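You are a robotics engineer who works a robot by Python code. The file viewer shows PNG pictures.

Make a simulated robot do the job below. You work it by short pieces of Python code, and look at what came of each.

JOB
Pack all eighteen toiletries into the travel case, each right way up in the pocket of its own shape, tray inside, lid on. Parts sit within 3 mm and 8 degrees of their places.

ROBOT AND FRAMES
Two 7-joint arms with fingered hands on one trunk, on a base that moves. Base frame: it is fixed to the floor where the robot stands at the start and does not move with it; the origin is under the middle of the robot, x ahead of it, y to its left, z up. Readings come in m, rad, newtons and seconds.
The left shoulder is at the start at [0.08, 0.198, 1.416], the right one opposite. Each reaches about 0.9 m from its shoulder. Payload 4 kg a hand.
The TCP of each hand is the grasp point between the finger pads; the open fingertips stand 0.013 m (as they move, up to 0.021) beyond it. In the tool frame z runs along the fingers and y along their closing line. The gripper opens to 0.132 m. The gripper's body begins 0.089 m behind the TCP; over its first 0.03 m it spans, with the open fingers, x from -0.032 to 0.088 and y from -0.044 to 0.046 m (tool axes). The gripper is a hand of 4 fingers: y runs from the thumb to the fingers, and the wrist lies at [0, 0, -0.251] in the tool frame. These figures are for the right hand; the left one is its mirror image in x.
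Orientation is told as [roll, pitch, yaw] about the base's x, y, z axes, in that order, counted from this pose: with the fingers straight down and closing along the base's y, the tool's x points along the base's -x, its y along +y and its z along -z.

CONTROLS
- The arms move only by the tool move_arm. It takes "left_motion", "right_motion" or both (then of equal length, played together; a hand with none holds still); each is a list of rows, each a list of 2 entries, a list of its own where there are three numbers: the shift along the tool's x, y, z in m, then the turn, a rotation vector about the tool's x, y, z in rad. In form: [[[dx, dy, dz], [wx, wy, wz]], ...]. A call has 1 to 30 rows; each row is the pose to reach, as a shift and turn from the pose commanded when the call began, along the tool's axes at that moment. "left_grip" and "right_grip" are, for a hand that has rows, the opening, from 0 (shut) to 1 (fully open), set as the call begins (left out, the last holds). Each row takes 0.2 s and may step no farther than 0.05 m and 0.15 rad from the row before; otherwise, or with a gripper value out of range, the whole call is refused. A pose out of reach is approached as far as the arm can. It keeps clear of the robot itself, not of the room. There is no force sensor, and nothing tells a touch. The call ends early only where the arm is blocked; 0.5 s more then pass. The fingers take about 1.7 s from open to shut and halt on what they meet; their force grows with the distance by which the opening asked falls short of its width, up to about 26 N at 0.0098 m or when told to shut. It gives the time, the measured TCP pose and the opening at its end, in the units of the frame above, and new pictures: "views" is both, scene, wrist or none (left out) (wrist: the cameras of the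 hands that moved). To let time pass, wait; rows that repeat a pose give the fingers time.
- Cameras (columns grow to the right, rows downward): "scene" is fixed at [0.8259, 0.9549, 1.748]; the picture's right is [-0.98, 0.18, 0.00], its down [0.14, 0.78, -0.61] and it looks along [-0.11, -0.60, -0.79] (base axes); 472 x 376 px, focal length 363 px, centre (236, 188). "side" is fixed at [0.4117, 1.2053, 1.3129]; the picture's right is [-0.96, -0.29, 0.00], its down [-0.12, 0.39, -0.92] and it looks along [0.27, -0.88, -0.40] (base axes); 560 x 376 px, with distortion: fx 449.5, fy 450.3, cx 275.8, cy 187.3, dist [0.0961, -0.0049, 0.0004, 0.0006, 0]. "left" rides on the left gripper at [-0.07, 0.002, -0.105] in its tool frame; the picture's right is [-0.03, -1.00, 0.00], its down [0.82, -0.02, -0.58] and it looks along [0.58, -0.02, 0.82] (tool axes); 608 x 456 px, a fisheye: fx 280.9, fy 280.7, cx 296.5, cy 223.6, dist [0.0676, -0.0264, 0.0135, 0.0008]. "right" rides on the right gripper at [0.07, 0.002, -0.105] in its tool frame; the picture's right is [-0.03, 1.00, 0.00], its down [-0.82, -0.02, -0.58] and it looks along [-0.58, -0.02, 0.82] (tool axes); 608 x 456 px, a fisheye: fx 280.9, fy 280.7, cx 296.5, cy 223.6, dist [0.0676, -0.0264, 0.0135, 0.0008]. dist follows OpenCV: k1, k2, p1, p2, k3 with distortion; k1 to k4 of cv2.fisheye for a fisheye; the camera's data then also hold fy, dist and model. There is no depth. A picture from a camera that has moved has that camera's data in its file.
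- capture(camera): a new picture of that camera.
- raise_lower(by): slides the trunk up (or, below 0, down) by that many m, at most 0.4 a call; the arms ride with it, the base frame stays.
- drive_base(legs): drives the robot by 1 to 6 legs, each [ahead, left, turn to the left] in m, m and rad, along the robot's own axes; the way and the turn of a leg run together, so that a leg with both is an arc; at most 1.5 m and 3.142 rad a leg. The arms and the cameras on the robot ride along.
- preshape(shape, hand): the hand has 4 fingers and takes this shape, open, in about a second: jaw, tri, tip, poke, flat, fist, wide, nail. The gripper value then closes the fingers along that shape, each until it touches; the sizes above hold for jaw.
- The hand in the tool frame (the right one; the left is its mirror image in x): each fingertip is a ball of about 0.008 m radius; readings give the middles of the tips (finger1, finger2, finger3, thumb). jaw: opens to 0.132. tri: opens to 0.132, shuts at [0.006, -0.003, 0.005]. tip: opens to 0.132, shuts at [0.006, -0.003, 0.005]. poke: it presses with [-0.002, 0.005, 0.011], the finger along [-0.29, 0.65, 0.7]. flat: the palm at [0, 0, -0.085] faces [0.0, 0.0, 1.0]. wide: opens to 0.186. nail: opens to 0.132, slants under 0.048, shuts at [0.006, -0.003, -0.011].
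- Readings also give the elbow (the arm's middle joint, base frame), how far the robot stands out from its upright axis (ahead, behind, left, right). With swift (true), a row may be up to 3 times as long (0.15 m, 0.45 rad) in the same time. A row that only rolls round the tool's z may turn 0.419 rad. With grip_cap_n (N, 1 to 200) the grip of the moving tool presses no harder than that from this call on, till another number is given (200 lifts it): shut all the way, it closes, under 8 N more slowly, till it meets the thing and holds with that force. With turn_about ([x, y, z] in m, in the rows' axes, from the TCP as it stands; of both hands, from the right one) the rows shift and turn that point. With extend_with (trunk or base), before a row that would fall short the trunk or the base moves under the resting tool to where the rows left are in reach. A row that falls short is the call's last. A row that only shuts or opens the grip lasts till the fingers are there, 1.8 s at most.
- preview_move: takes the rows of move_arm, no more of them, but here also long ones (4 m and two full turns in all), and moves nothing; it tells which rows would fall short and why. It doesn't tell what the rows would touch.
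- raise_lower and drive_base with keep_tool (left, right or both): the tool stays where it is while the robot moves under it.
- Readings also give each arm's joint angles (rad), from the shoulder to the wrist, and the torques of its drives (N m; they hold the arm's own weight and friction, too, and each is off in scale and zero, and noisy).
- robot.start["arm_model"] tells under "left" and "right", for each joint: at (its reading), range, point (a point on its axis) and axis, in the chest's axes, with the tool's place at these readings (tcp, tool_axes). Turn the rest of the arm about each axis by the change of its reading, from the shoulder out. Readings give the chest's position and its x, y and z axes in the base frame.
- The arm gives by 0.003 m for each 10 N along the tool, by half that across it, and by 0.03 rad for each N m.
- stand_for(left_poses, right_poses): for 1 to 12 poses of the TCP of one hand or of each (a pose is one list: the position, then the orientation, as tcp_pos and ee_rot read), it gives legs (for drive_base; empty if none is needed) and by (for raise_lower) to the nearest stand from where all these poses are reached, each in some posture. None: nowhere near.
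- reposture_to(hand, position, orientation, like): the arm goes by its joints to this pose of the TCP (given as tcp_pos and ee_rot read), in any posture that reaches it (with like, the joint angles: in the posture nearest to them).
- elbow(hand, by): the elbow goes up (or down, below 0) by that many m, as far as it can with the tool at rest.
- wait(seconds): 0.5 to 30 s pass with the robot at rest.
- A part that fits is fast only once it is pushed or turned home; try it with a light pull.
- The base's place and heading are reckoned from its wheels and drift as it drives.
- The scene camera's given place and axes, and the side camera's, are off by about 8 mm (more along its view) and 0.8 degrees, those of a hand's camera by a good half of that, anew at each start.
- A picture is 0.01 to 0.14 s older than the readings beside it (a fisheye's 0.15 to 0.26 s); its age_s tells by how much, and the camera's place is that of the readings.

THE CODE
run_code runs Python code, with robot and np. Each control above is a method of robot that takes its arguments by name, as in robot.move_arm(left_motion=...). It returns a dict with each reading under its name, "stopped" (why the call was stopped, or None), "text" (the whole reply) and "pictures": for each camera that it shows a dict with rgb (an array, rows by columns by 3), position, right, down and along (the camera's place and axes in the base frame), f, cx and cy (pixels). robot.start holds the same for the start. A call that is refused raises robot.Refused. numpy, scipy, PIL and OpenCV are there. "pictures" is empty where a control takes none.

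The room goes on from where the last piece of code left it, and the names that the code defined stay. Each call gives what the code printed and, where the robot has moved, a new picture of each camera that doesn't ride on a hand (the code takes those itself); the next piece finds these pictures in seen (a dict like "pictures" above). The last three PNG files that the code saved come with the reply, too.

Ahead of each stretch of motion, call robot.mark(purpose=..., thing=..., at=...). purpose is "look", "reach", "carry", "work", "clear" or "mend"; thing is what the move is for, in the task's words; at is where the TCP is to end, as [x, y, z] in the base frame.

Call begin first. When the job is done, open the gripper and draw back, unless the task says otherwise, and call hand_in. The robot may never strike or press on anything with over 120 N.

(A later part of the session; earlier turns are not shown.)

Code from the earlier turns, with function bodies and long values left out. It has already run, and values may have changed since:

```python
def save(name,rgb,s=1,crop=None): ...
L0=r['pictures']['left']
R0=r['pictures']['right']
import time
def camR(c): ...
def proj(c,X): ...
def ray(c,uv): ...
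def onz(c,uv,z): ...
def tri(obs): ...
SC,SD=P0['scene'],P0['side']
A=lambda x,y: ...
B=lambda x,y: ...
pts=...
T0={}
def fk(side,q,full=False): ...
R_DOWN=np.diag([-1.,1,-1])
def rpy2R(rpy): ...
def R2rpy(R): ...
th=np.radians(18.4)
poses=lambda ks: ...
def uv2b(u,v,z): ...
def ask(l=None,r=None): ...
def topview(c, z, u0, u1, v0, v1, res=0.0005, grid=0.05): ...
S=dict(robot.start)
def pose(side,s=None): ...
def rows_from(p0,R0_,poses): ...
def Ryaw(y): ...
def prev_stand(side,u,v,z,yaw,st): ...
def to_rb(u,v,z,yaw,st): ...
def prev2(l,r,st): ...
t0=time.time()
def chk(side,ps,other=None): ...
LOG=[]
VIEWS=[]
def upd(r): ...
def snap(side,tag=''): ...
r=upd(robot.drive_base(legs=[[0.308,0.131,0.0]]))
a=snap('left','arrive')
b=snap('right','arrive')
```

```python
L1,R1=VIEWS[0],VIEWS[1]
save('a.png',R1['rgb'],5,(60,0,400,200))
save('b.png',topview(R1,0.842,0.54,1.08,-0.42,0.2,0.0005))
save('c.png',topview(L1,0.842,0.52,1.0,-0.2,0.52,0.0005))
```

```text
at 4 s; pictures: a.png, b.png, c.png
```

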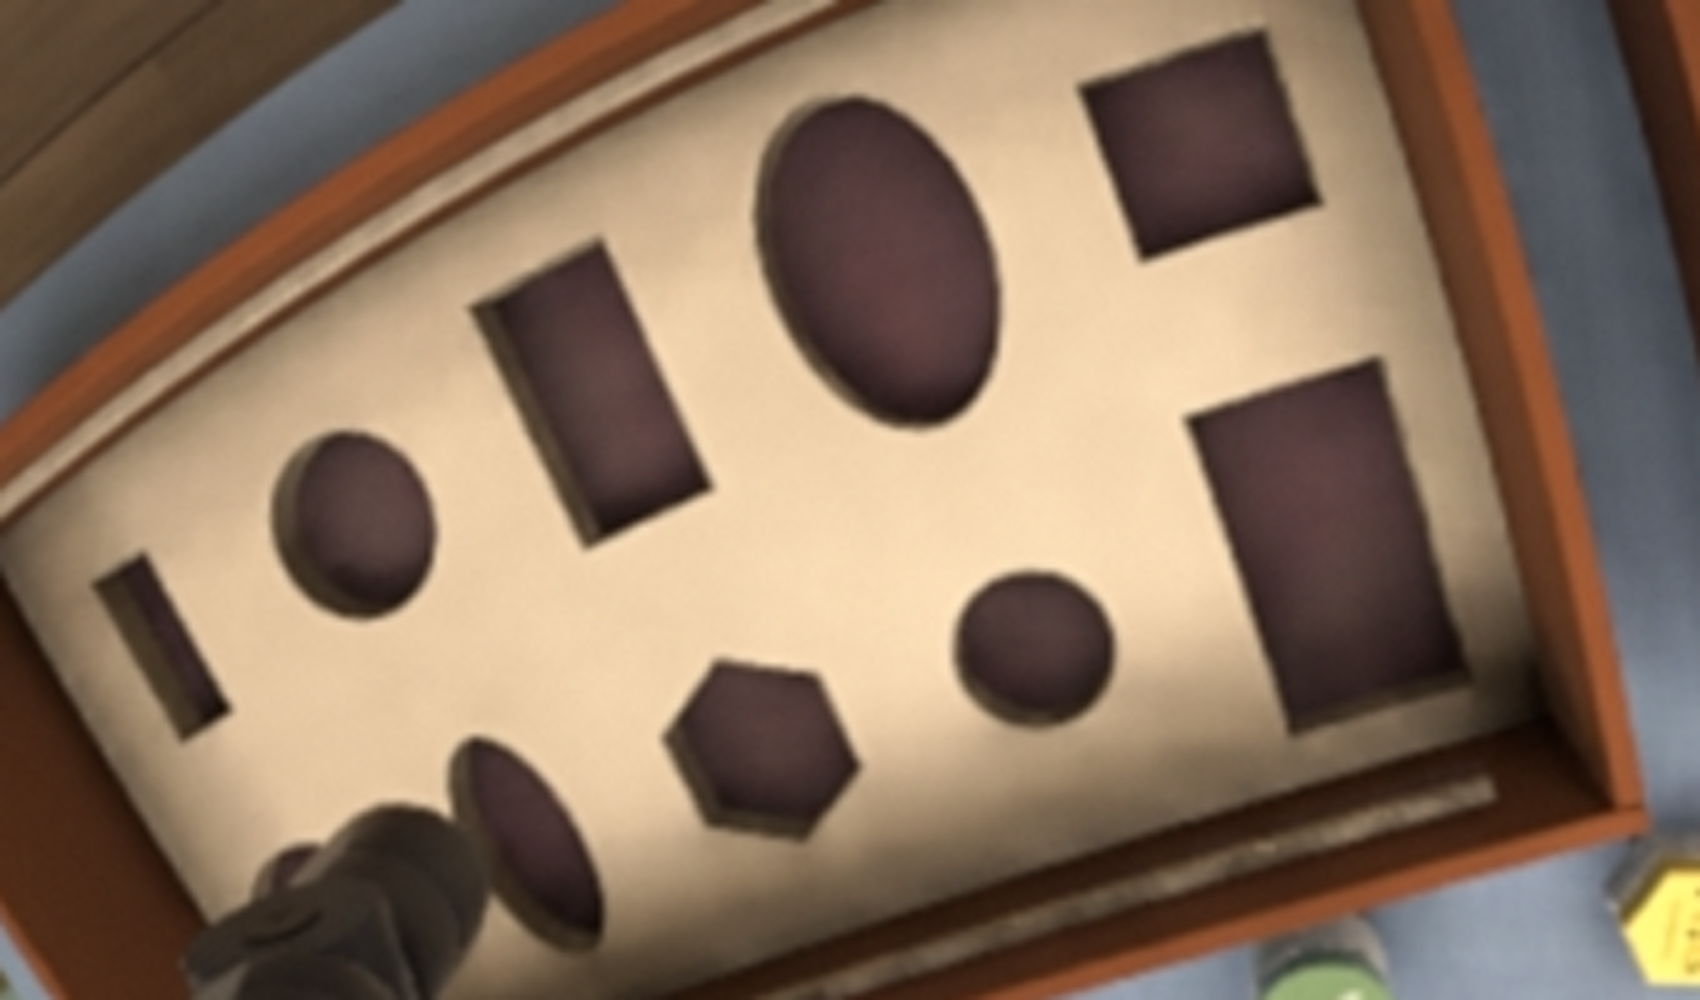

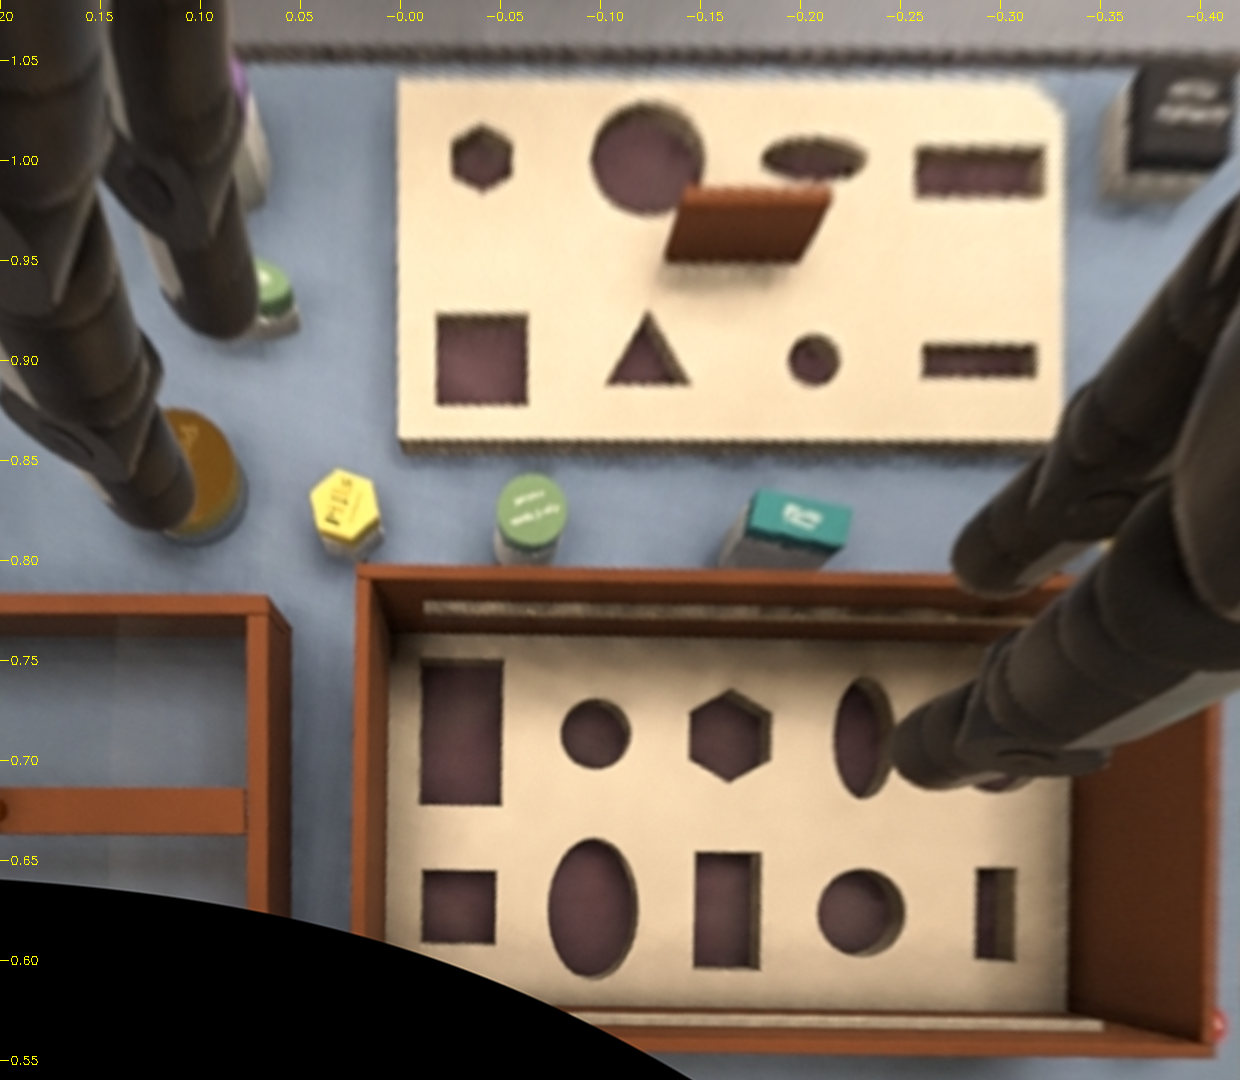

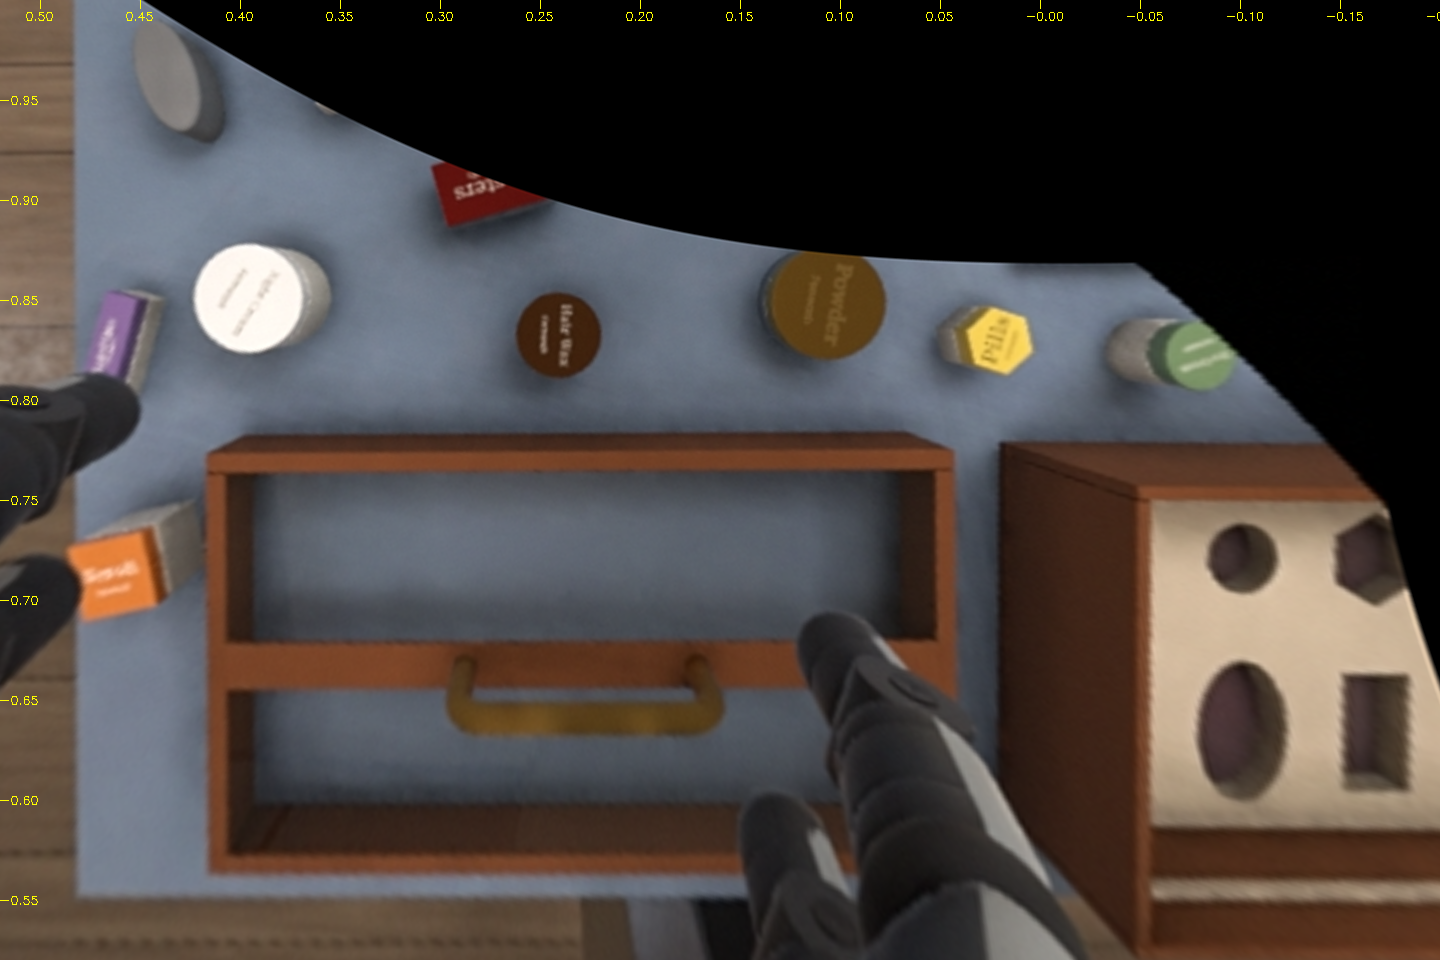

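```python
src = r'''
import numpy as np, cv2
from scipy.spatial.transform import Rotation as Rot
from scipy.ndimage import map_coordinates
def rv(w):
    t=np.sqrt(w[0]*w[0]+w[1]*w[1]+w[2]*w[2])
    K=np.array([[0,-w[2],w[1]],[w[2],0,-w[0]],[-w[1],w[0],0.]])
    if t<1e-9: return np.eye(3)+K
    return np.eye(3)+np.sin(t)/t*K+(1-np.cos(t))/t/t*K@K
def Rz(a):
    c,s=np.cos(a),np.sin(a); return np.array([[c,-s,0],[s,c,0],[0,0,1.]])
TB=Rz(th)   # table -> base
def orth(M):
    u,_,vt=np.linalg.svd(M); return u@vt
MOUNT={'right':(np.array([0.07,0.002,-0.105]),orth(np.array([[-0.0252,0.9997,0.0002],[-0.816,-0.0204,-0.5777],[-0.5775,-0.0147,0.8163]]))),
       'left':(np.array([-0.07,0.002,-0.105]),orth(np.array([[-0.0252,-0.9997,-0.0002],[0.816,-0.0204,-0.5777],[0.5775,-0.0147,0.8163]])))}
def addp(n,v,sig=None,mean=None):
    P[n]=np.array(v,float).reshape(-1)
    if sig is not None: PRI[n]=(P[n].copy() if mean is None else np.array(mean,float),np.ones(len(P[n]))*np.array(sig,float))
def regview(c,epoch):
    c['epoch']=epoch; sd=c['side']; c['img']=c['rgb'].astype(np.float32)
    if sd in MOUNT:
        p,R=pose(sd,c['S']); mp,mR=MOUNT[sd]
        R2=orth(camR(c).T@mR); p2=c['position']-R2@mp
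        c['rd']=(p,R); c['cm']=(p2,R2)
        c['T0']=(TB.T@(W_RD*p+(1-W_RD)*p2),TB.T@orth(W_RD*R+(1-W_RD)*R2))
        addp('v%d'%c['id'],np.zeros(6),VSIG)
def toolpose(c):
    p,R=c['T0']; d=P['v%d'%c['id']]; e=P['ep%d'%c['epoch']]; b=P['arm_'+c['side']]
    p=p+d[:3]+b[:3]; R=rv(d[3:]+b[3:])@R
    if np.any(e):
        Re=rv(e[3:]); o=np.array([0.7,0,0.85]); p=Re@(p-o)+o+e[:3]; R=Re@R
    return p,R
def mount(sd):
    k=P['cal_'+sd]; mp,mR=MOUNT[sd]; return mp+k[:3],rv(k[3:])@mR
def campose(c):
    sd=c['side']
    if sd in MOUNT:
        p,R=toolpose(c); mp,mR=mount(sd); return p+R@mp,mR@R.T
    k=P['cal_'+sd]; return TB.T@c['position']+k[:3],rv(k[3:])@orth(camR(c))@TB
def camdeps(c):
    sd=c['side']
    return ['cal_'+sd,'v%d'%c['id'],'ep%d'%c['epoch'],'arm_'+sd] if sd in MOUNT else ['cal_'+sd]
def cam(c):
    C,R=campose(c); d={k:c[k] for k in ('f','cx','cy','fy','dist','model','rgb') if k in c}
    d.update(position=C,right=R[0],down=R[1],along=R[2]); return d
def pj(c,X): return proj(cam(c),X)
def poly(kind,d):
    if kind=='rect': return np.array([[d[0],d[1]],[-d[0],d[1]],[-d[0],-d[1]],[d[0],-d[1]]])
    if kind=='square': return np.array([[1,1],[-1,1],[-1,-1],[1,-1.]])*d[0]
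    n={'hex':6,'tri':3}[kind]; a=np.arange(n)*2*np.pi/n; return d[0]*np.c_[np.cos(a),np.sin(a)]
def outline(kind,d,n=48):
    if kind in('circle','ellipse'):
        a=np.arange(n)*2*np.pi/n; A,B=(d[0],d[0]) if kind=='circle' else d[:2]
        N=np.c_[np.cos(a)/A,np.sin(a)/B]; return np.c_[A*np.cos(a),B*np.sin(a)],N/np.linalg.norm(N,axis=1)[:,None]
    V_=poly(kind,d); m=len(V_); k=n//m; s=np.linspace(0.14,0.86,k) if n<100 else np.linspace(0.04,0.96,k)
    E=np.roll(V_,-1,0)-V_; X=(V_[:,None]+s[None,:,None]*E[:,None]).reshape(-1,2)
    N=np.c_[E[:,1],-E[:,0]]; N/=np.linalg.norm(N,axis=1)[:,None]; return X,np.repeat(N,k,0)
def frame(name,c=None):
    """name: a pose parameter. 4 values: x,y,z,yaw in the table frame; 'h_..': 6 values in the tool frame"""
    q=P[name]
    if name.startswith('h_'):
        p,R=toolpose(c); return p+R@q[:3],R@R_DOWN@rv([q[3],q[4],0])@Rz(q[5])
    if len(q)==6: return q[:3],rv([q[4],q[5],0])@Rz(q[3])
    return q[:3],Rz(q[3])
class Ent:
    def __init__(s,name,kind,dim,fr,loc=None,z=None,yaw0=0,mode='pocket',n=48,valid=None,sel=None,bias=None):
        s.__dict__.update(name=name,kind=kind,dim=dim,fr=fr,loc=loc,z=z,yaw0=yaw0,mode=mode,n=n,valid=valid or [0,10**9],sel=sel,bias=bias or ('b_pocket' if mode=='pocket' else 'b_top'))
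    def deps(s): return [k for k in (s.dim,s.fr,s.loc,s.z,s.bias) if k]
    def pts(s,c=None):
        X,N=outline(s.kind,P[s.dim],s.n); R=Rz(s.yaw0)[:2,:2]; X=X@R.T; N=N@R.T
        if s.loc: X=X+P[s.loc]
        z=P[s.z][0] if s.z else 0.
        p,Rf=frame(s.fr,c); return np.c_[X,np.full(len(X),z)]@Rf.T+p,np.c_[N,np.zeros(len(N))]@Rf.T
def fingermask(c):
    if 'mask' in c: return c['mask']
    H,W=c['rgb'].shape[:2]; m=np.zeros((H,W),np.uint8)
    if c['side'] in MOUNT:
        mp,mR=mount(c['side']); k=dict(c,position=mp,right=mR[0],down=mR[1],along=mR[2])
        for t in np.array(c['S'][c['side']+'_fingertips']):
            b=np.array([np.sign(t[0])*0.018,np.sign(t[1])*0.036,-0.089])
            for s in np.linspace(0,1,25):
                q=t*(1-s)+b*s+np.array([0,np.sign(t[1])*0.008*np.sin(np.pi*s),0]); r=0.0095+0.008*s**.6
                u=proj(k,q)[0]; dist=np.linalg.norm(q-mp); cv2.circle(m,(int(u[0]),int(u[1])),int(r/dist*290+2),1,-1)
        m[370:]=1; yy,xx=np.mgrid[:H,:W]; m[np.hypot(xx-c['cx'],yy-c['cy'])>318]=1
    m[:3]=1;m[-3:]=1;m[:,:3]=1;m[:,-3:]=1
    c['mask']=m; return m
def sample(c,uv):
    return cv2.remap(c['img'],uv[...,0].astype(np.float32),uv[...,1].astype(np.float32),cv2.INTER_CUBIC,borderMode=cv2.BORDER_REPLICATE)
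def inside_prism(e,c,C,X):
    """does the sight line from C to X pass through the prism under the top face e?"""
    p,R=frame(e.fr,c); h=P[e.z][0]; Cl=(C-p)@R; Xl=(X-p)@R; d=P[e.dim]+0.0015; out=np.zeros(len(X),bool)
    if np.min(np.linalg.norm(Xl[:,:2],axis=1))>0.25: return out
    Vv=outline(e.kind,d,24)[0] if e.kind in('circle','ellipse') else poly(e.kind,d)
    E=np.roll(Vv,-1,0)-Vv; N=np.c_[E[:,1],-E[:,0]]; o=(N*Vv).sum(1)
    for z in np.linspace(0,h,6):
        t=(z-Cl[2])/(Xl[:,2]-Cl[2]); Q=Cl[:2]+t[:,None]*(Xl[:,:2]-Cl[:2])
        out|=(t>0)&(t<0.995)&np.all(Q@N.T<=o,axis=1)
    return out
def occluded(e,c,X):
    C,_=campose(c); out=np.zeros(len(X),bool)
    if 'case' in P and e.mode!='line':
        p,R=frame('case'); Cl=(C-p)@R; Xl=(X-p)@R; zt=P['z_rim'][0]; a,b=P['d_rim_in']; A,B=P['d_rim_out']
        t=(zt-Cl[2])/(Xl[:,2]-Cl[2]); Q=Cl[:2]+t[:,None]*(Xl[:,:2]-Cl[:2]); low=Xl[:,2]<zt
        inn=(abs(Xl[:,0])<a)&(abs(Xl[:,1])<b)
        out|=low&inn&~((abs(Q[:,0])<a-0.003)&(abs(Q[:,1])<b-0.003))
        for s in np.linspace(0,1,8):
            Qs=Q*(1-s)+Xl[:,:2]*s; out|=low&~inn&(abs(Qs[:,0])<A+0.002)&(abs(Qs[:,1])<B+0.002)
    for o in ENT.values():
        if o is not e and o.mode=='top' and active(o,c): out|=inside_prism(o,c,C,X)
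    return out
def active(e,c):
    if not(e.valid[0]<=c['id']<e.valid[1]): return False
    if e.fr.startswith('h_') and e.side!=c['side']: return False
    return True
def measure(e,c,w=3.0):
    X,N=e.pts(c); k=cam(c); u=proj(k,X); T=np.cross([0,0,1.],N)
    tt=proj(k,X+T*1e-4)-u; nn=proj(k,X+N*1e-4)-u; tt/=np.linalg.norm(tt,axis=1)[:,None]
    n=np.c_[tt[:,1],-tt[:,0]]; n*=np.sign((n*nn).sum(1))[:,None]
    m=fingermask(c); H,W=m.shape; ok=((X-k['position'])@k['along']>0.02)&(u[:,0]>3)&(u[:,0]<W-4)&(u[:,1]>3)&(u[:,1]<H-4)
    if e.sel is not None: ok&=e.sel(e,c,X,N,k['position'])
    if ok.sum()<4: return None
    ui=np.clip(u.round().astype(int),0,[W-1,H-1]); ok&=m[ui[:,1],ui[:,0]]==0
    if ok.sum()<4: return None
    ok&=~occluded(e,c,X)
    if ok.sum()<4: return None
    ts=np.arange(-w-3,w+3.01,0.25); G=u[:,None]+ts[None,:,None]*n[:,None]
    I=(sample(c,G)*2+sample(c,G+tt[:,None]*.8)+sample(c,G-tt[:,None]*.8))/4
    D=np.zeros_like(I); D[:,2:-2]=I[:,4:]-I[:,:-4]
    if e.mode=='pocket': g=D.mean(2)
    elif e.mode=='line' and getattr(e,'pol',None) is not None: g=D@np.array(e.pol,float)
    else: g=np.linalg.norm(D,axis=2)/1.73
    col=None
    if e.mode=='top':
        cen=X.mean(0); Q=np.concatenate([cen+(X-cen)*s for s in(0.85,0.75,0.6,0.4)]); o4=np.tile(ok,4)
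        col=np.median(sample(c,proj(k,Q)[o4][None])[0],0)
    idx=[];off=[]
    for i in np.where(ok)[0]:
        gi=g[i]; j=np.arange(12,len(ts)-12); pk=j[(gi[j]>=gi[j-1])&(gi[j]>gi[j+1])&(gi[j]>(10 if e.mode=='pocket' else 3.5))]
        if e.mode=='pocket': pk=[q for q in pk if I[i,q+8,0]>I[i,q+8,2]+15 and I[i,q+8,1]>0.72*I[i,q+8,0] and I[i,q+8,0]>100]
        if e.mode=='top': pk=[q for q in pk if np.linalg.norm(I[i,q-7]-col)<max(12,0.33*np.linalg.norm(I[i,q+7]-col))]
        if len(pk)==0: continue
        pk=np.array(pk); q=pk[np.argmax(gi[pk]*np.exp(-.5*(ts[pk]/w)**2))] if e.mode!='top' else pk[np.argmin(abs(ts[pk]+0.5))]
        den=gi[q-1]-2*gi[q]+gi[q+1]; t=ts[q]+(0.25*0.5*(gi[q-1]-gi[q+1])/den if den<0 else 0)
        idx.append(i); off.append(t)
    if len(idx)<4: return None
    idx=np.array(idx); off=np.array(off)
    L=np.linalg.norm(np.diff(u,axis=0),axis=1); sp=np.median(L)
    return dict(e=e,c=c,idx=idx,m=u[idx]+off[:,None]*n[idx],n=n[idx],sig=0.35*np.sqrt(max(1,3.0/sp))*(1 if e.mode=='pocket' else 1.4))
def resid(o):
    if 'fn' in o: return o['fn']()
    X,_=o['e'].pts(o['c']); return ((pj(o['c'],X[o['idx']])-o['m'])*o['n']).sum(1)+P[o['e'].bias][0]
def odeps(o): return o['deps'] if 'fn' in o else o['e'].deps()+camdeps(o['c'])
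def solve(obs,free,it=4,k=0.6,verbose=False):
    used=set(d for o in obs for d in odeps(o)); names=[n for n in P if n in used and free(n)]
    ofs={};N=0
    for n in names: ofs[n]=N;N+=len(P[n])
    for _ in range(it):
        H=np.eye(N)*1e2; g=np.zeros(N)
        for n in names:
            if n in PRI:
                m,s=PRI[n]; i=ofs[n]+np.arange(len(m)); H[i,i]+=1/s**2; g[i]+=(P[n]-m)/s**2
            if n.startswith('b_'): H[ofs[n],ofs[n]]-=1e2-1e-3
        for o in obs:
            ds=[d for d in dict.fromkeys(odeps(o)) if d in ofs]
            if not ds: continue
            r=resid(o); J=[];ii=[]
            for d in ds:
                for j in range(len(P[d])):
                    P[d][j]+=1e-6; J.append((resid(o)-r)/1e-6); P[d][j]-=1e-6; ii.append(ofs[d]+j)
            J=np.array(J); kk=o.get('k',k); w=1/(1+(r/kk)**2)/o['sig']**2
            H[np.ix_(ii,ii)]+=(J*w)@J.T; g[ii]+=(J*w)@r
        dx=-np.linalg.solve(H,g)
        for n in names: P[n]+=dx[ofs[n]:ofs[n]+len(P[n])]
    Cv=np.linalg.inv(H)
    for n in names: SIG[n]=np.sqrt(np.diag(Cv)[ofs[n]:ofs[n]+len(P[n])])
    r=np.concatenate([resid(o) for o in obs if 'e' in o] or [np.zeros(1)]); return len(r),float(np.median(abs(r)))
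def gather(views,ents=None,w=3.0):
    out=[]
    for c in views:
        for e in (ents if ents is not None else ENT.values()):
            if active(e,c) and e.mode!='none':
                o=measure(e,c,w)
                if o: out.append(o)
    return out
def draw(c,s=2,crop=None,obs=None,ents=None):
    x0,y0,x1,y1=crop or (0,0,c['rgb'].shape[1],c['rgb'].shape[0])
    im=cv2.resize(c['rgb'][y0:y1,x0:x1],None,fx=s,fy=s,interpolation=cv2.INTER_CUBIC); k=cam(c)
    f=lambda q:(int(round(((q[0]-x0+.5)*s-.5)*8)),int(round(((q[1]-y0+.5)*s-.5)*8)))
    for e in (ents if ents is not None else ENT.values()):
        if not active(e,c): continue
        X,_=e.pts(c); X=X[(X-k['position'])@k['along']>0.01]
        if len(X)==0: continue
        for q in proj(k,X):
            if abs(q).max()<2000: cv2.circle(im,f(q),8,(0,255,255) if e.mode=='pocket' else (255,0,255),-1,cv2.LINE_AA,3)
    for o in obs or []:
        if o.get('c') is c and 'e' in o:
            for q in o['m']: cv2.circle(im,f(q),7,(0,255,0),-1,cv2.LINE_AA,3)
    return im
'''
open('vis.py','w').write(src); P={};PRI={};SIG={};ENT={};W_RD=0.5;VSIG=[0.0007]*3+[0.0018]*3
exec(src)
for sd in ('left','right'):
    addp('cal_'+sd,np.zeros(6),[0.005]*3+[0.009]*3); addp('arm_'+sd,np.zeros(6),[1e-5]*6)
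for sd in ('scene','side'): addp('cal_'+sd,np.zeros(6),[0.012]*3+[0.015]*3)
addp('ep1',np.zeros(6),[1e-6]*6); addp('ep0',np.zeros(6),[0.006,0.006,0.0005,0.001,0.001,0.008])
addp('b_pocket',[0],0.3); addp('b_top',[0],0.2); addp('b_line',[0],0.1)
for c in VIEWS: regview(c,1)
def addold(c,side,epoch,St=None):
    c=dict(c); c.update(side=side,tag='start',id=len(VIEWS),S=St); VIEWS.append(c); regview(c,epoch); return c
SCv=addold(SC,'scene',0); SDv=addold(SD,'side',0); R0v=addold(R0,'right',0,robot.start); L0v=addold(L0,'left',0,robot.start)
# case and tray
addp('case',[0.669,-0.164,0.842,-0.008]); addp('tray',[0.951,-0.165,0.842,0.0])
CASEP={'blue':('rect',[.036,.0207],0,0,0),'ground':('circle',[.0175],0,1,0),'phex':('hex',[.0235],0,2,0),'gray':('ellipse',[.031,.0148],0,3,0),'white':('circle',[.026],0,4,0),
'orange':('square',[.0185],1,0,0),'soap':('ellipse',[.035,.0225],1,1,0),'red':('rect',[.029,.0165],1,2,0),'brown':('circle',[.022],1,3,0),'teal':('rect',[.023,.0105],1,4,0)}
TRAYP={'yhex':('hex',[.0177],0,0,0),'powder':('circle',[.0285],0,1,0),'gell':('ellipse',[.026,.011],0,2,np.pi/2),'pink':('rect',[.0325,.013],0,3,np.pi/2),
'black':('square',[.023],1,0,0),'tri':('tri',[.0245],1,1,0),'lip':('circle',[.013],1,2,0),'purpn':('rect',[.0285,.0085],1,3,np.pi/2)}
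for n,(k,d,i,j,y) in CASEP.items():
    addp('dp_'+n,d,0.003); addp('l_'+n,[0.044*(1-2*i),0.067*(2-j)],0.003); ENT['p_'+n]=Ent('p_'+n,k,'dp_'+n,'case','l_'+n,yaw0=y)
for n,(k,d,i,j,y) in TRAYP.items():
    addp('dp_'+n,d,0.003); addp('l_'+n,[0.0505*(1-2*i)-(0.007 if n=='pink' else 0),0.083*(1.5-j)],0.003); ENT['p_'+n]=Ent('p_'+n,k,'dp_'+n,'tray','l_'+n,yaw0=y)
addp('z_rim',[0.058]); addp('d_rim_in',[0.094,0.170]); addp('d_rim_out',[0.099,0.175])
save('a.png',draw(R1,2)); save('b.png',draw(L1,2))
m=fingermask(R1); im=R1['rgb'].copy(); im[m>0]=im[m>0]//2+np.array([80,0,0],np.uint8); save('c.png',im,1.5)
```

```text
at 4 s; pictures: a.png, b.png, c.png
```

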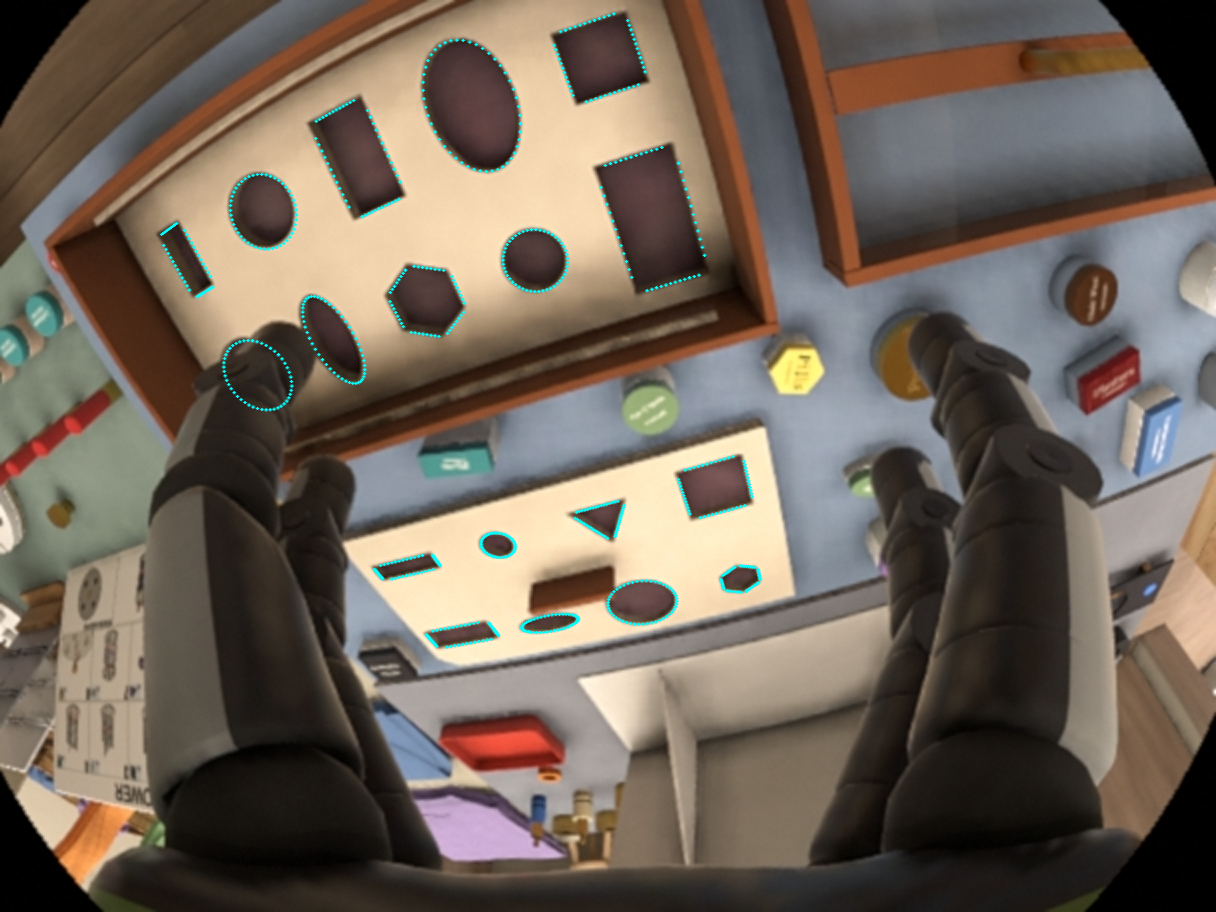

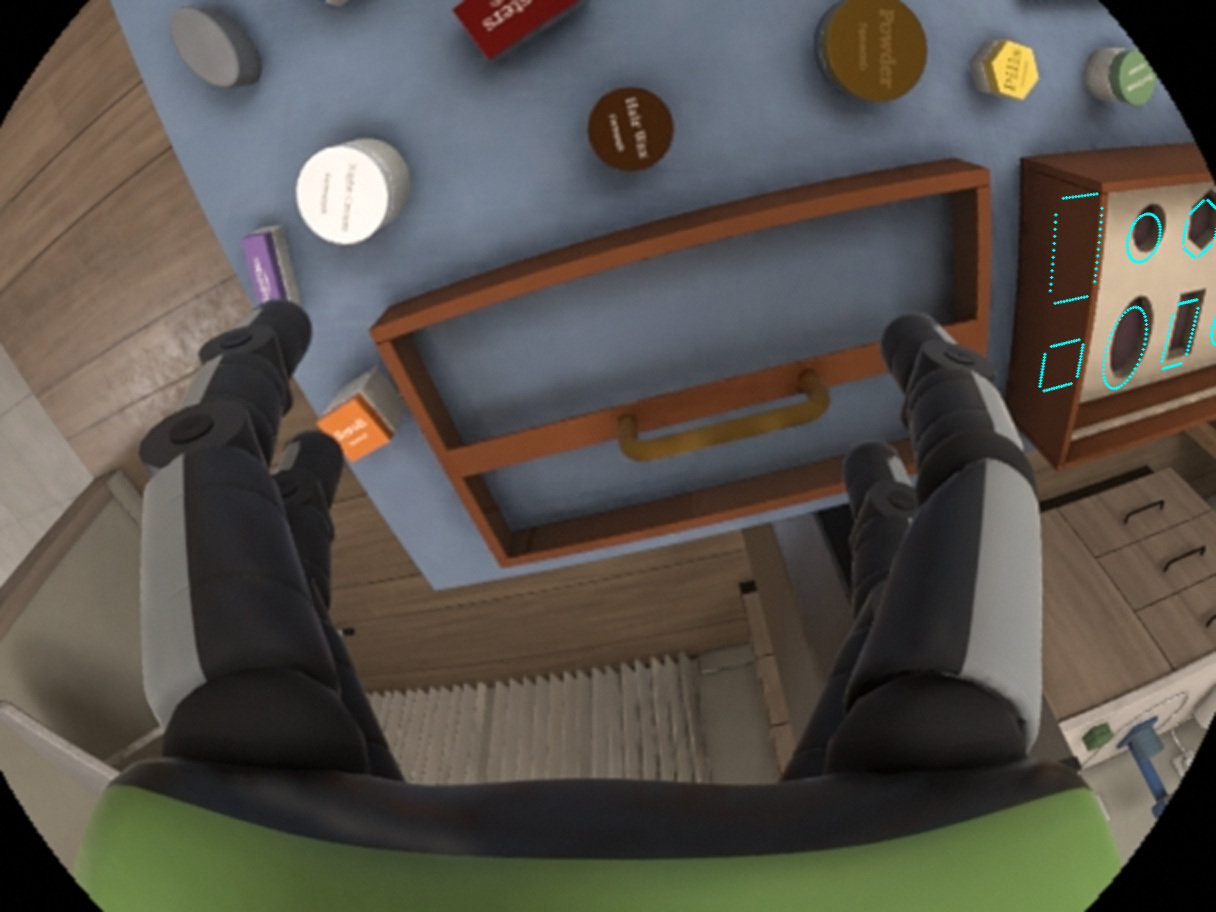

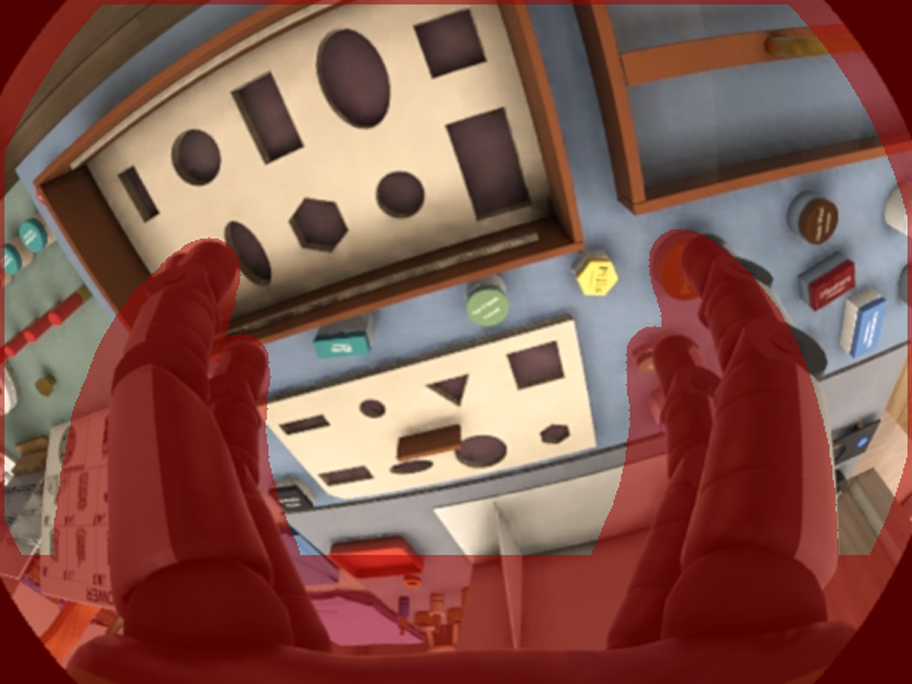

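```python
def ptobs(c,uv,getX,deps,sig=1.0):
    uv=np.array(uv,float)
    return dict(fn=lambda:(pj(c,getX())[0]-uv),deps=deps+camdeps(c),sig=sig,k=3*sig,c=c)
def entc(e): return lambda c=None:ENT[e].pts(c)[0].mean(0)
MAN=[]
def man(c,e,uv,sig=0.7): MAN.append(ptobs(c,uv,entc(e),ENT[e].deps(),sig))
H2=lambda x,y:((x+.5)/2-.5,(y+.5)/2-.5); H15=lambda x,y:((x-912+.5)/1.5-.5,(y+.5)/1.5-.5)
for n,q in dict(white=(462,178),teal=(549,148),gray=(497,222),brown=(581,190),phex=(528,269),red=(614,235),ground=(563,319),soap=(653,283),pink=(167,298),purpn=(270,259),gell=(192,364),lip=(305,319),powder=(227,433),tri=(341,387),yhex=(264,507),black=(384,458)).items(): man(SCv,'p_'+n,A(*q))
for n,q in dict(white=(742,168),teal=(855,167),gray=(745,199),brown=(861,198),phex=(749,233),red=(870,232),pink=(367,182),purpn=(491,181),gell=(341,222),lip=(482,220),powder=(321,267),tri=(473,266),yhex=(299,318),black=(458,317)).items(): man(SDv,'p_'+n,B(*q))
for n,q in dict(white=(1290,495),gray=(1341,486),phex=(1394,476),ground=(1451,464),blue=(1506,448),pink=(1367,575),purpn=(1349,555),lip=(1400,547),black=(1510,521),yhex=(1516,550)).items(): man(R0v,'p_'+n,H15(*q),1.)
for n,q in dict(ground=(1150,227),soap=(1132,335),red=(1187,323)).items(): man(L1,'p_'+n,H2(*q))
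for n in list(CASEP)+list(TRAYP): man(R1,'p_'+n,pj(R1,entc('p_'+n)())[0],1.0)
KIND={n:v[0] for n,v in {**CASEP,**TRAYP}.items()}
YAW0=dict(blue=4,ground=0,phex=8,gray=15,white=0,orange=12,soap=38,red=107,brown=0,teal=76,yhex=8,powder=0,gell=80,pink=22,black=0,tri=72,lip=0,purpn=-15)
T0['lip']=uv2b(0.59,-0.335,0.87)
for n in KIND:
    X=TB.T@T0[n]; addp('i_'+n,[X[0],X[1]-0.035,0.826,np.radians(YAW0[n])],[1,1,1e-5,0.3]); addp('h_'[1:]+'H'+n,[X[2]-0.843],0.01)
    addp('di_'+n,P['dp_'+n]-0.0015,0.003); ENT[n]=Ent(n,KIND[n],'di_'+n,'i_'+n,z='_H'+n,mode='top')
    if n in pts: man(SCv,n,pts[n][0]); man(SDv,n,pts[n][1])
for n,q in dict(gray=(205,47),white=(344,194),brown=(630,129),powder=(874,47),yhex=(1011,70),ground=(1135,77),orange=(355,427)).items(): man(L1,n,H2(*q),1.)
for n,q in dict(teal=(456,462),ground=(650,409),yhex=(796,370),brown=(1091,293),red=(1110,381),blue=(1158,437),black=(386,663)).items(): man(R1,n,H2(*q),1.)
man(SCv,'lip',A(548,67),1); man(R1,'lip',H2(53,262),2);man(R0v,'lip',H15(1170,437),2)
TIPS=[]
def tipobs(c,t,uv,sig=2.):
    sd=c['side']; t=np.array(t); uv=np.array(uv)
    def fn():
        mp,mR=mount(sd); return proj(dict(c,position=mp,right=mR[0],down=mR[1],along=mR[2]),t)[0]-uv
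    TIPS.append(dict(fn=fn,deps=['cal_'+sd],sig=sig,k=3*sig))
for t,q in (([.018,-.074,.005],(284,353)),([-.018,-.074,.005],(326,482)),([.018,.074,.005],(940,344)),([-.018,.074,.005],(901,474))): tipobs(R1,t,H2(*q))
for t,q in (([-.018,.074,.005],(281,331)),([.018,.074,.005],(315,458)),([-.018,-.074,.005],(912,344)),([.018,-.074,.005],(872,469))): tipobs(L1,t,H2(*q))
FIX=[]
for c,sd,t,uv in ((SCv,'left',[.018,.074,.005],(290+446/5-.5,40+714/5-.5)),(SCv,'left',[-.018,.074,.005],(290+515/5-.5,40+707/5-.5)),(SCv,'right',[.018,.074,.005],(290+232/5-.5,40+291/5-.5)),(SCv,'right',[-.018,.074,.005],(290+176/5-.5,40+298/5-.5)),
    (SDv,'left',[-.018,.074,.005],(380+(1148-910)/5-.5,40+636/5-.5)),(SDv,'left',[.018,.074,.005],(380+(1266-910)/5-.5,40+647/5-.5)),(SDv,'right',[-.018,.074,.005],(380+(1089-910)/5-.5,40+370/5-.5))):
    if c is SCv and sd=='left': t=[-t[0],t[1],t[2]]
    vv=L0v if sd=='left' else R0v
    FIX.append(ptobs(c,uv,(lambda vv=vv,t=np.array(t):toolpose(vv)[0]+toolpose(vv)[1]@t),camdeps(vv),1.0))
print(solve(MAN+TIPS+FIX,lambda n:not n.startswith(('d','l_')),it=8))
for n in P:
    if n.startswith(('cal','ep','case','tray')): print(n,P[n],SIG.get(n))
for n in KIND: print(n,P['i_'+n],P['_H'+n]+0.826)
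print([np.round(resid(o),1) for o in TIPS+FIX]); print(np.abs([resid(o) for o in MAN]).max(1).round(1))
save('a.png',draw(SCv,4,(90,80,410,376))); save('b.png',draw(SDv,4,(100,110,420,376))); save('c.png',np.vstack([draw(L1,2,(0,0,608,300)),draw(R1,2,(0,0,608,360))]))
```

```text
(1, 0.0)
cal_left [ 0.0046 -0.0009 -0.002  -0.0029  0.0078 -0.0018] [0.001  0.0009 0.0009 0.0058 0.0038 0.0032]
cal_right [-0.0046 -0.0052  0.0038 -0.0043 -0.0017  0.003 ] [0.0007 0.0009 0.0008 0.0036 0.0038 0.0031]
cal_scene [-0.0043  0.0018 -0.0006 -0.0116  0.0162 -0.0026] [0.005  0.0036 0.0053 0.0046 0.0045 0.0039]
cal_side [-0.0004 -0.0034 -0.0032  0.007   0.0043  0.0018] [0.0035 0.0034 0.0033 0.0028 0.0033 0.0036]
ep1 [-0.  0.  0.  0. -0. -0.] [0. 0. 0. 0. 0. 0.]
ep0 [ 0.0016 -0.0002 -0.     -0.0003  0.      0.0012] [0.0016 0.0016 0.0005 0.001  0.001  0.0038]
case [ 0.6709 -0.1691  0.8396 -0.0062] [0.0012 0.001  0.0012 0.0045]
tray [ 0.9561 -0.1705  0.8337  0.0028] [0.0015 0.0014 0.0017 0.0052]
blue [0.984  0.3486 0.826  0.0698] [0.8505]
ground [ 0.8177 -0.0691  0.826  -0.    ] [0.8515]
phex [1.0072 0.091  0.826  0.1396] [0.8603]
gray [0.9602 0.4361 0.826  0.2618] [0.8464]
white [0.849  0.3885 0.826  0.    ] [0.8584]
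orange [0.7195 0.4501 0.826  0.2094] [0.8622]
soap [0.9664 0.1795 0.826  0.6632] [0.8493]
red [0.9064 0.2737 0.826  1.8675] [0.847]
brown [ 0.8293  0.2417  0.826  -0.    ] [0.8472]
teal [ 0.8109 -0.1936  0.826   1.3265] [0.858]
yhex [0.825  0.0222 0.826  0.1396] [0.8425]
powder [ 0.8448  0.1093  0.826  -0.    ] [0.8453]
gell [0.9362 0.0784 0.826  1.3963] [0.8442]
pink [1.0135 0.267  0.826  0.384 ] [0.8437]
black [ 1.0211 -0.3935  0.826  -0.    ] [0.8398]
tri [ 0.8227 -0.3489  0.826   1.2566] [0.8423]
lip [ 0.5743 -0.3954  0.826   0.    ] [0.8488]
purpn [ 0.823   0.4652  0.826  -0.2618] [0.8404]
[array([0.1, 1. ]), array([ 0.1, -0.6]), array([-1.2,  0.2]), array([-1.4, -1.7]), array([-0.5,  0.6]), array([ 0.1, -0.6]), array([-0.6,  0.4]), array([-0.8, -1. ]), array([0.1, 0.5]), array([-0.2, -0.2]), array([-0.3,  0.1]), array([-0.2,  0.2]), array([ 0.4, -0.4]), array([ 0.2, -0.3]), array([-0.1,  0.1])]
[0.1 0.5 0.9 0.2 0.3 0.4 0.2 0.1 0.3 0.3 0.1 0.4 0.3 0.4 0.4 0.4 0.4 0.2 0.3 0.4 0.5 0.4 0.2 0.  0.1 0.1 0.3 0.5 0.4 0.6 0.1 0.4 0.4 1.  0.8 1.2 0.5 0.7 0.9
 1.4 0.8 1.  0.4 0.3 0.2 0.2 0.5 0.6 0.4 0.2 0.2 0.4 0.6 0.7 0.3 0.3 0.6 0.7 0.1 0.6 1.  0.2 0.2 0.2 0.5 0.1 0.1 0.2 0.1 0.1 0.  0.2 0.5 0.1 0.1 0.4 0.2 0.3
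 0.7 0.1 0.  0.5 0.2 0.4 0.2 0.2 0.1 0.4 0.3 0.4 0.7 0.4 0.3 0.1 0.1 0.3 0.1 0.5 0.2 1.  0.8 0.8 0.1 0.4 0.5 1.4 0.2 0.6 1.4 0.6 3.3 4.8]
at 4 s; pictures: a.png, b.png, c.png
```

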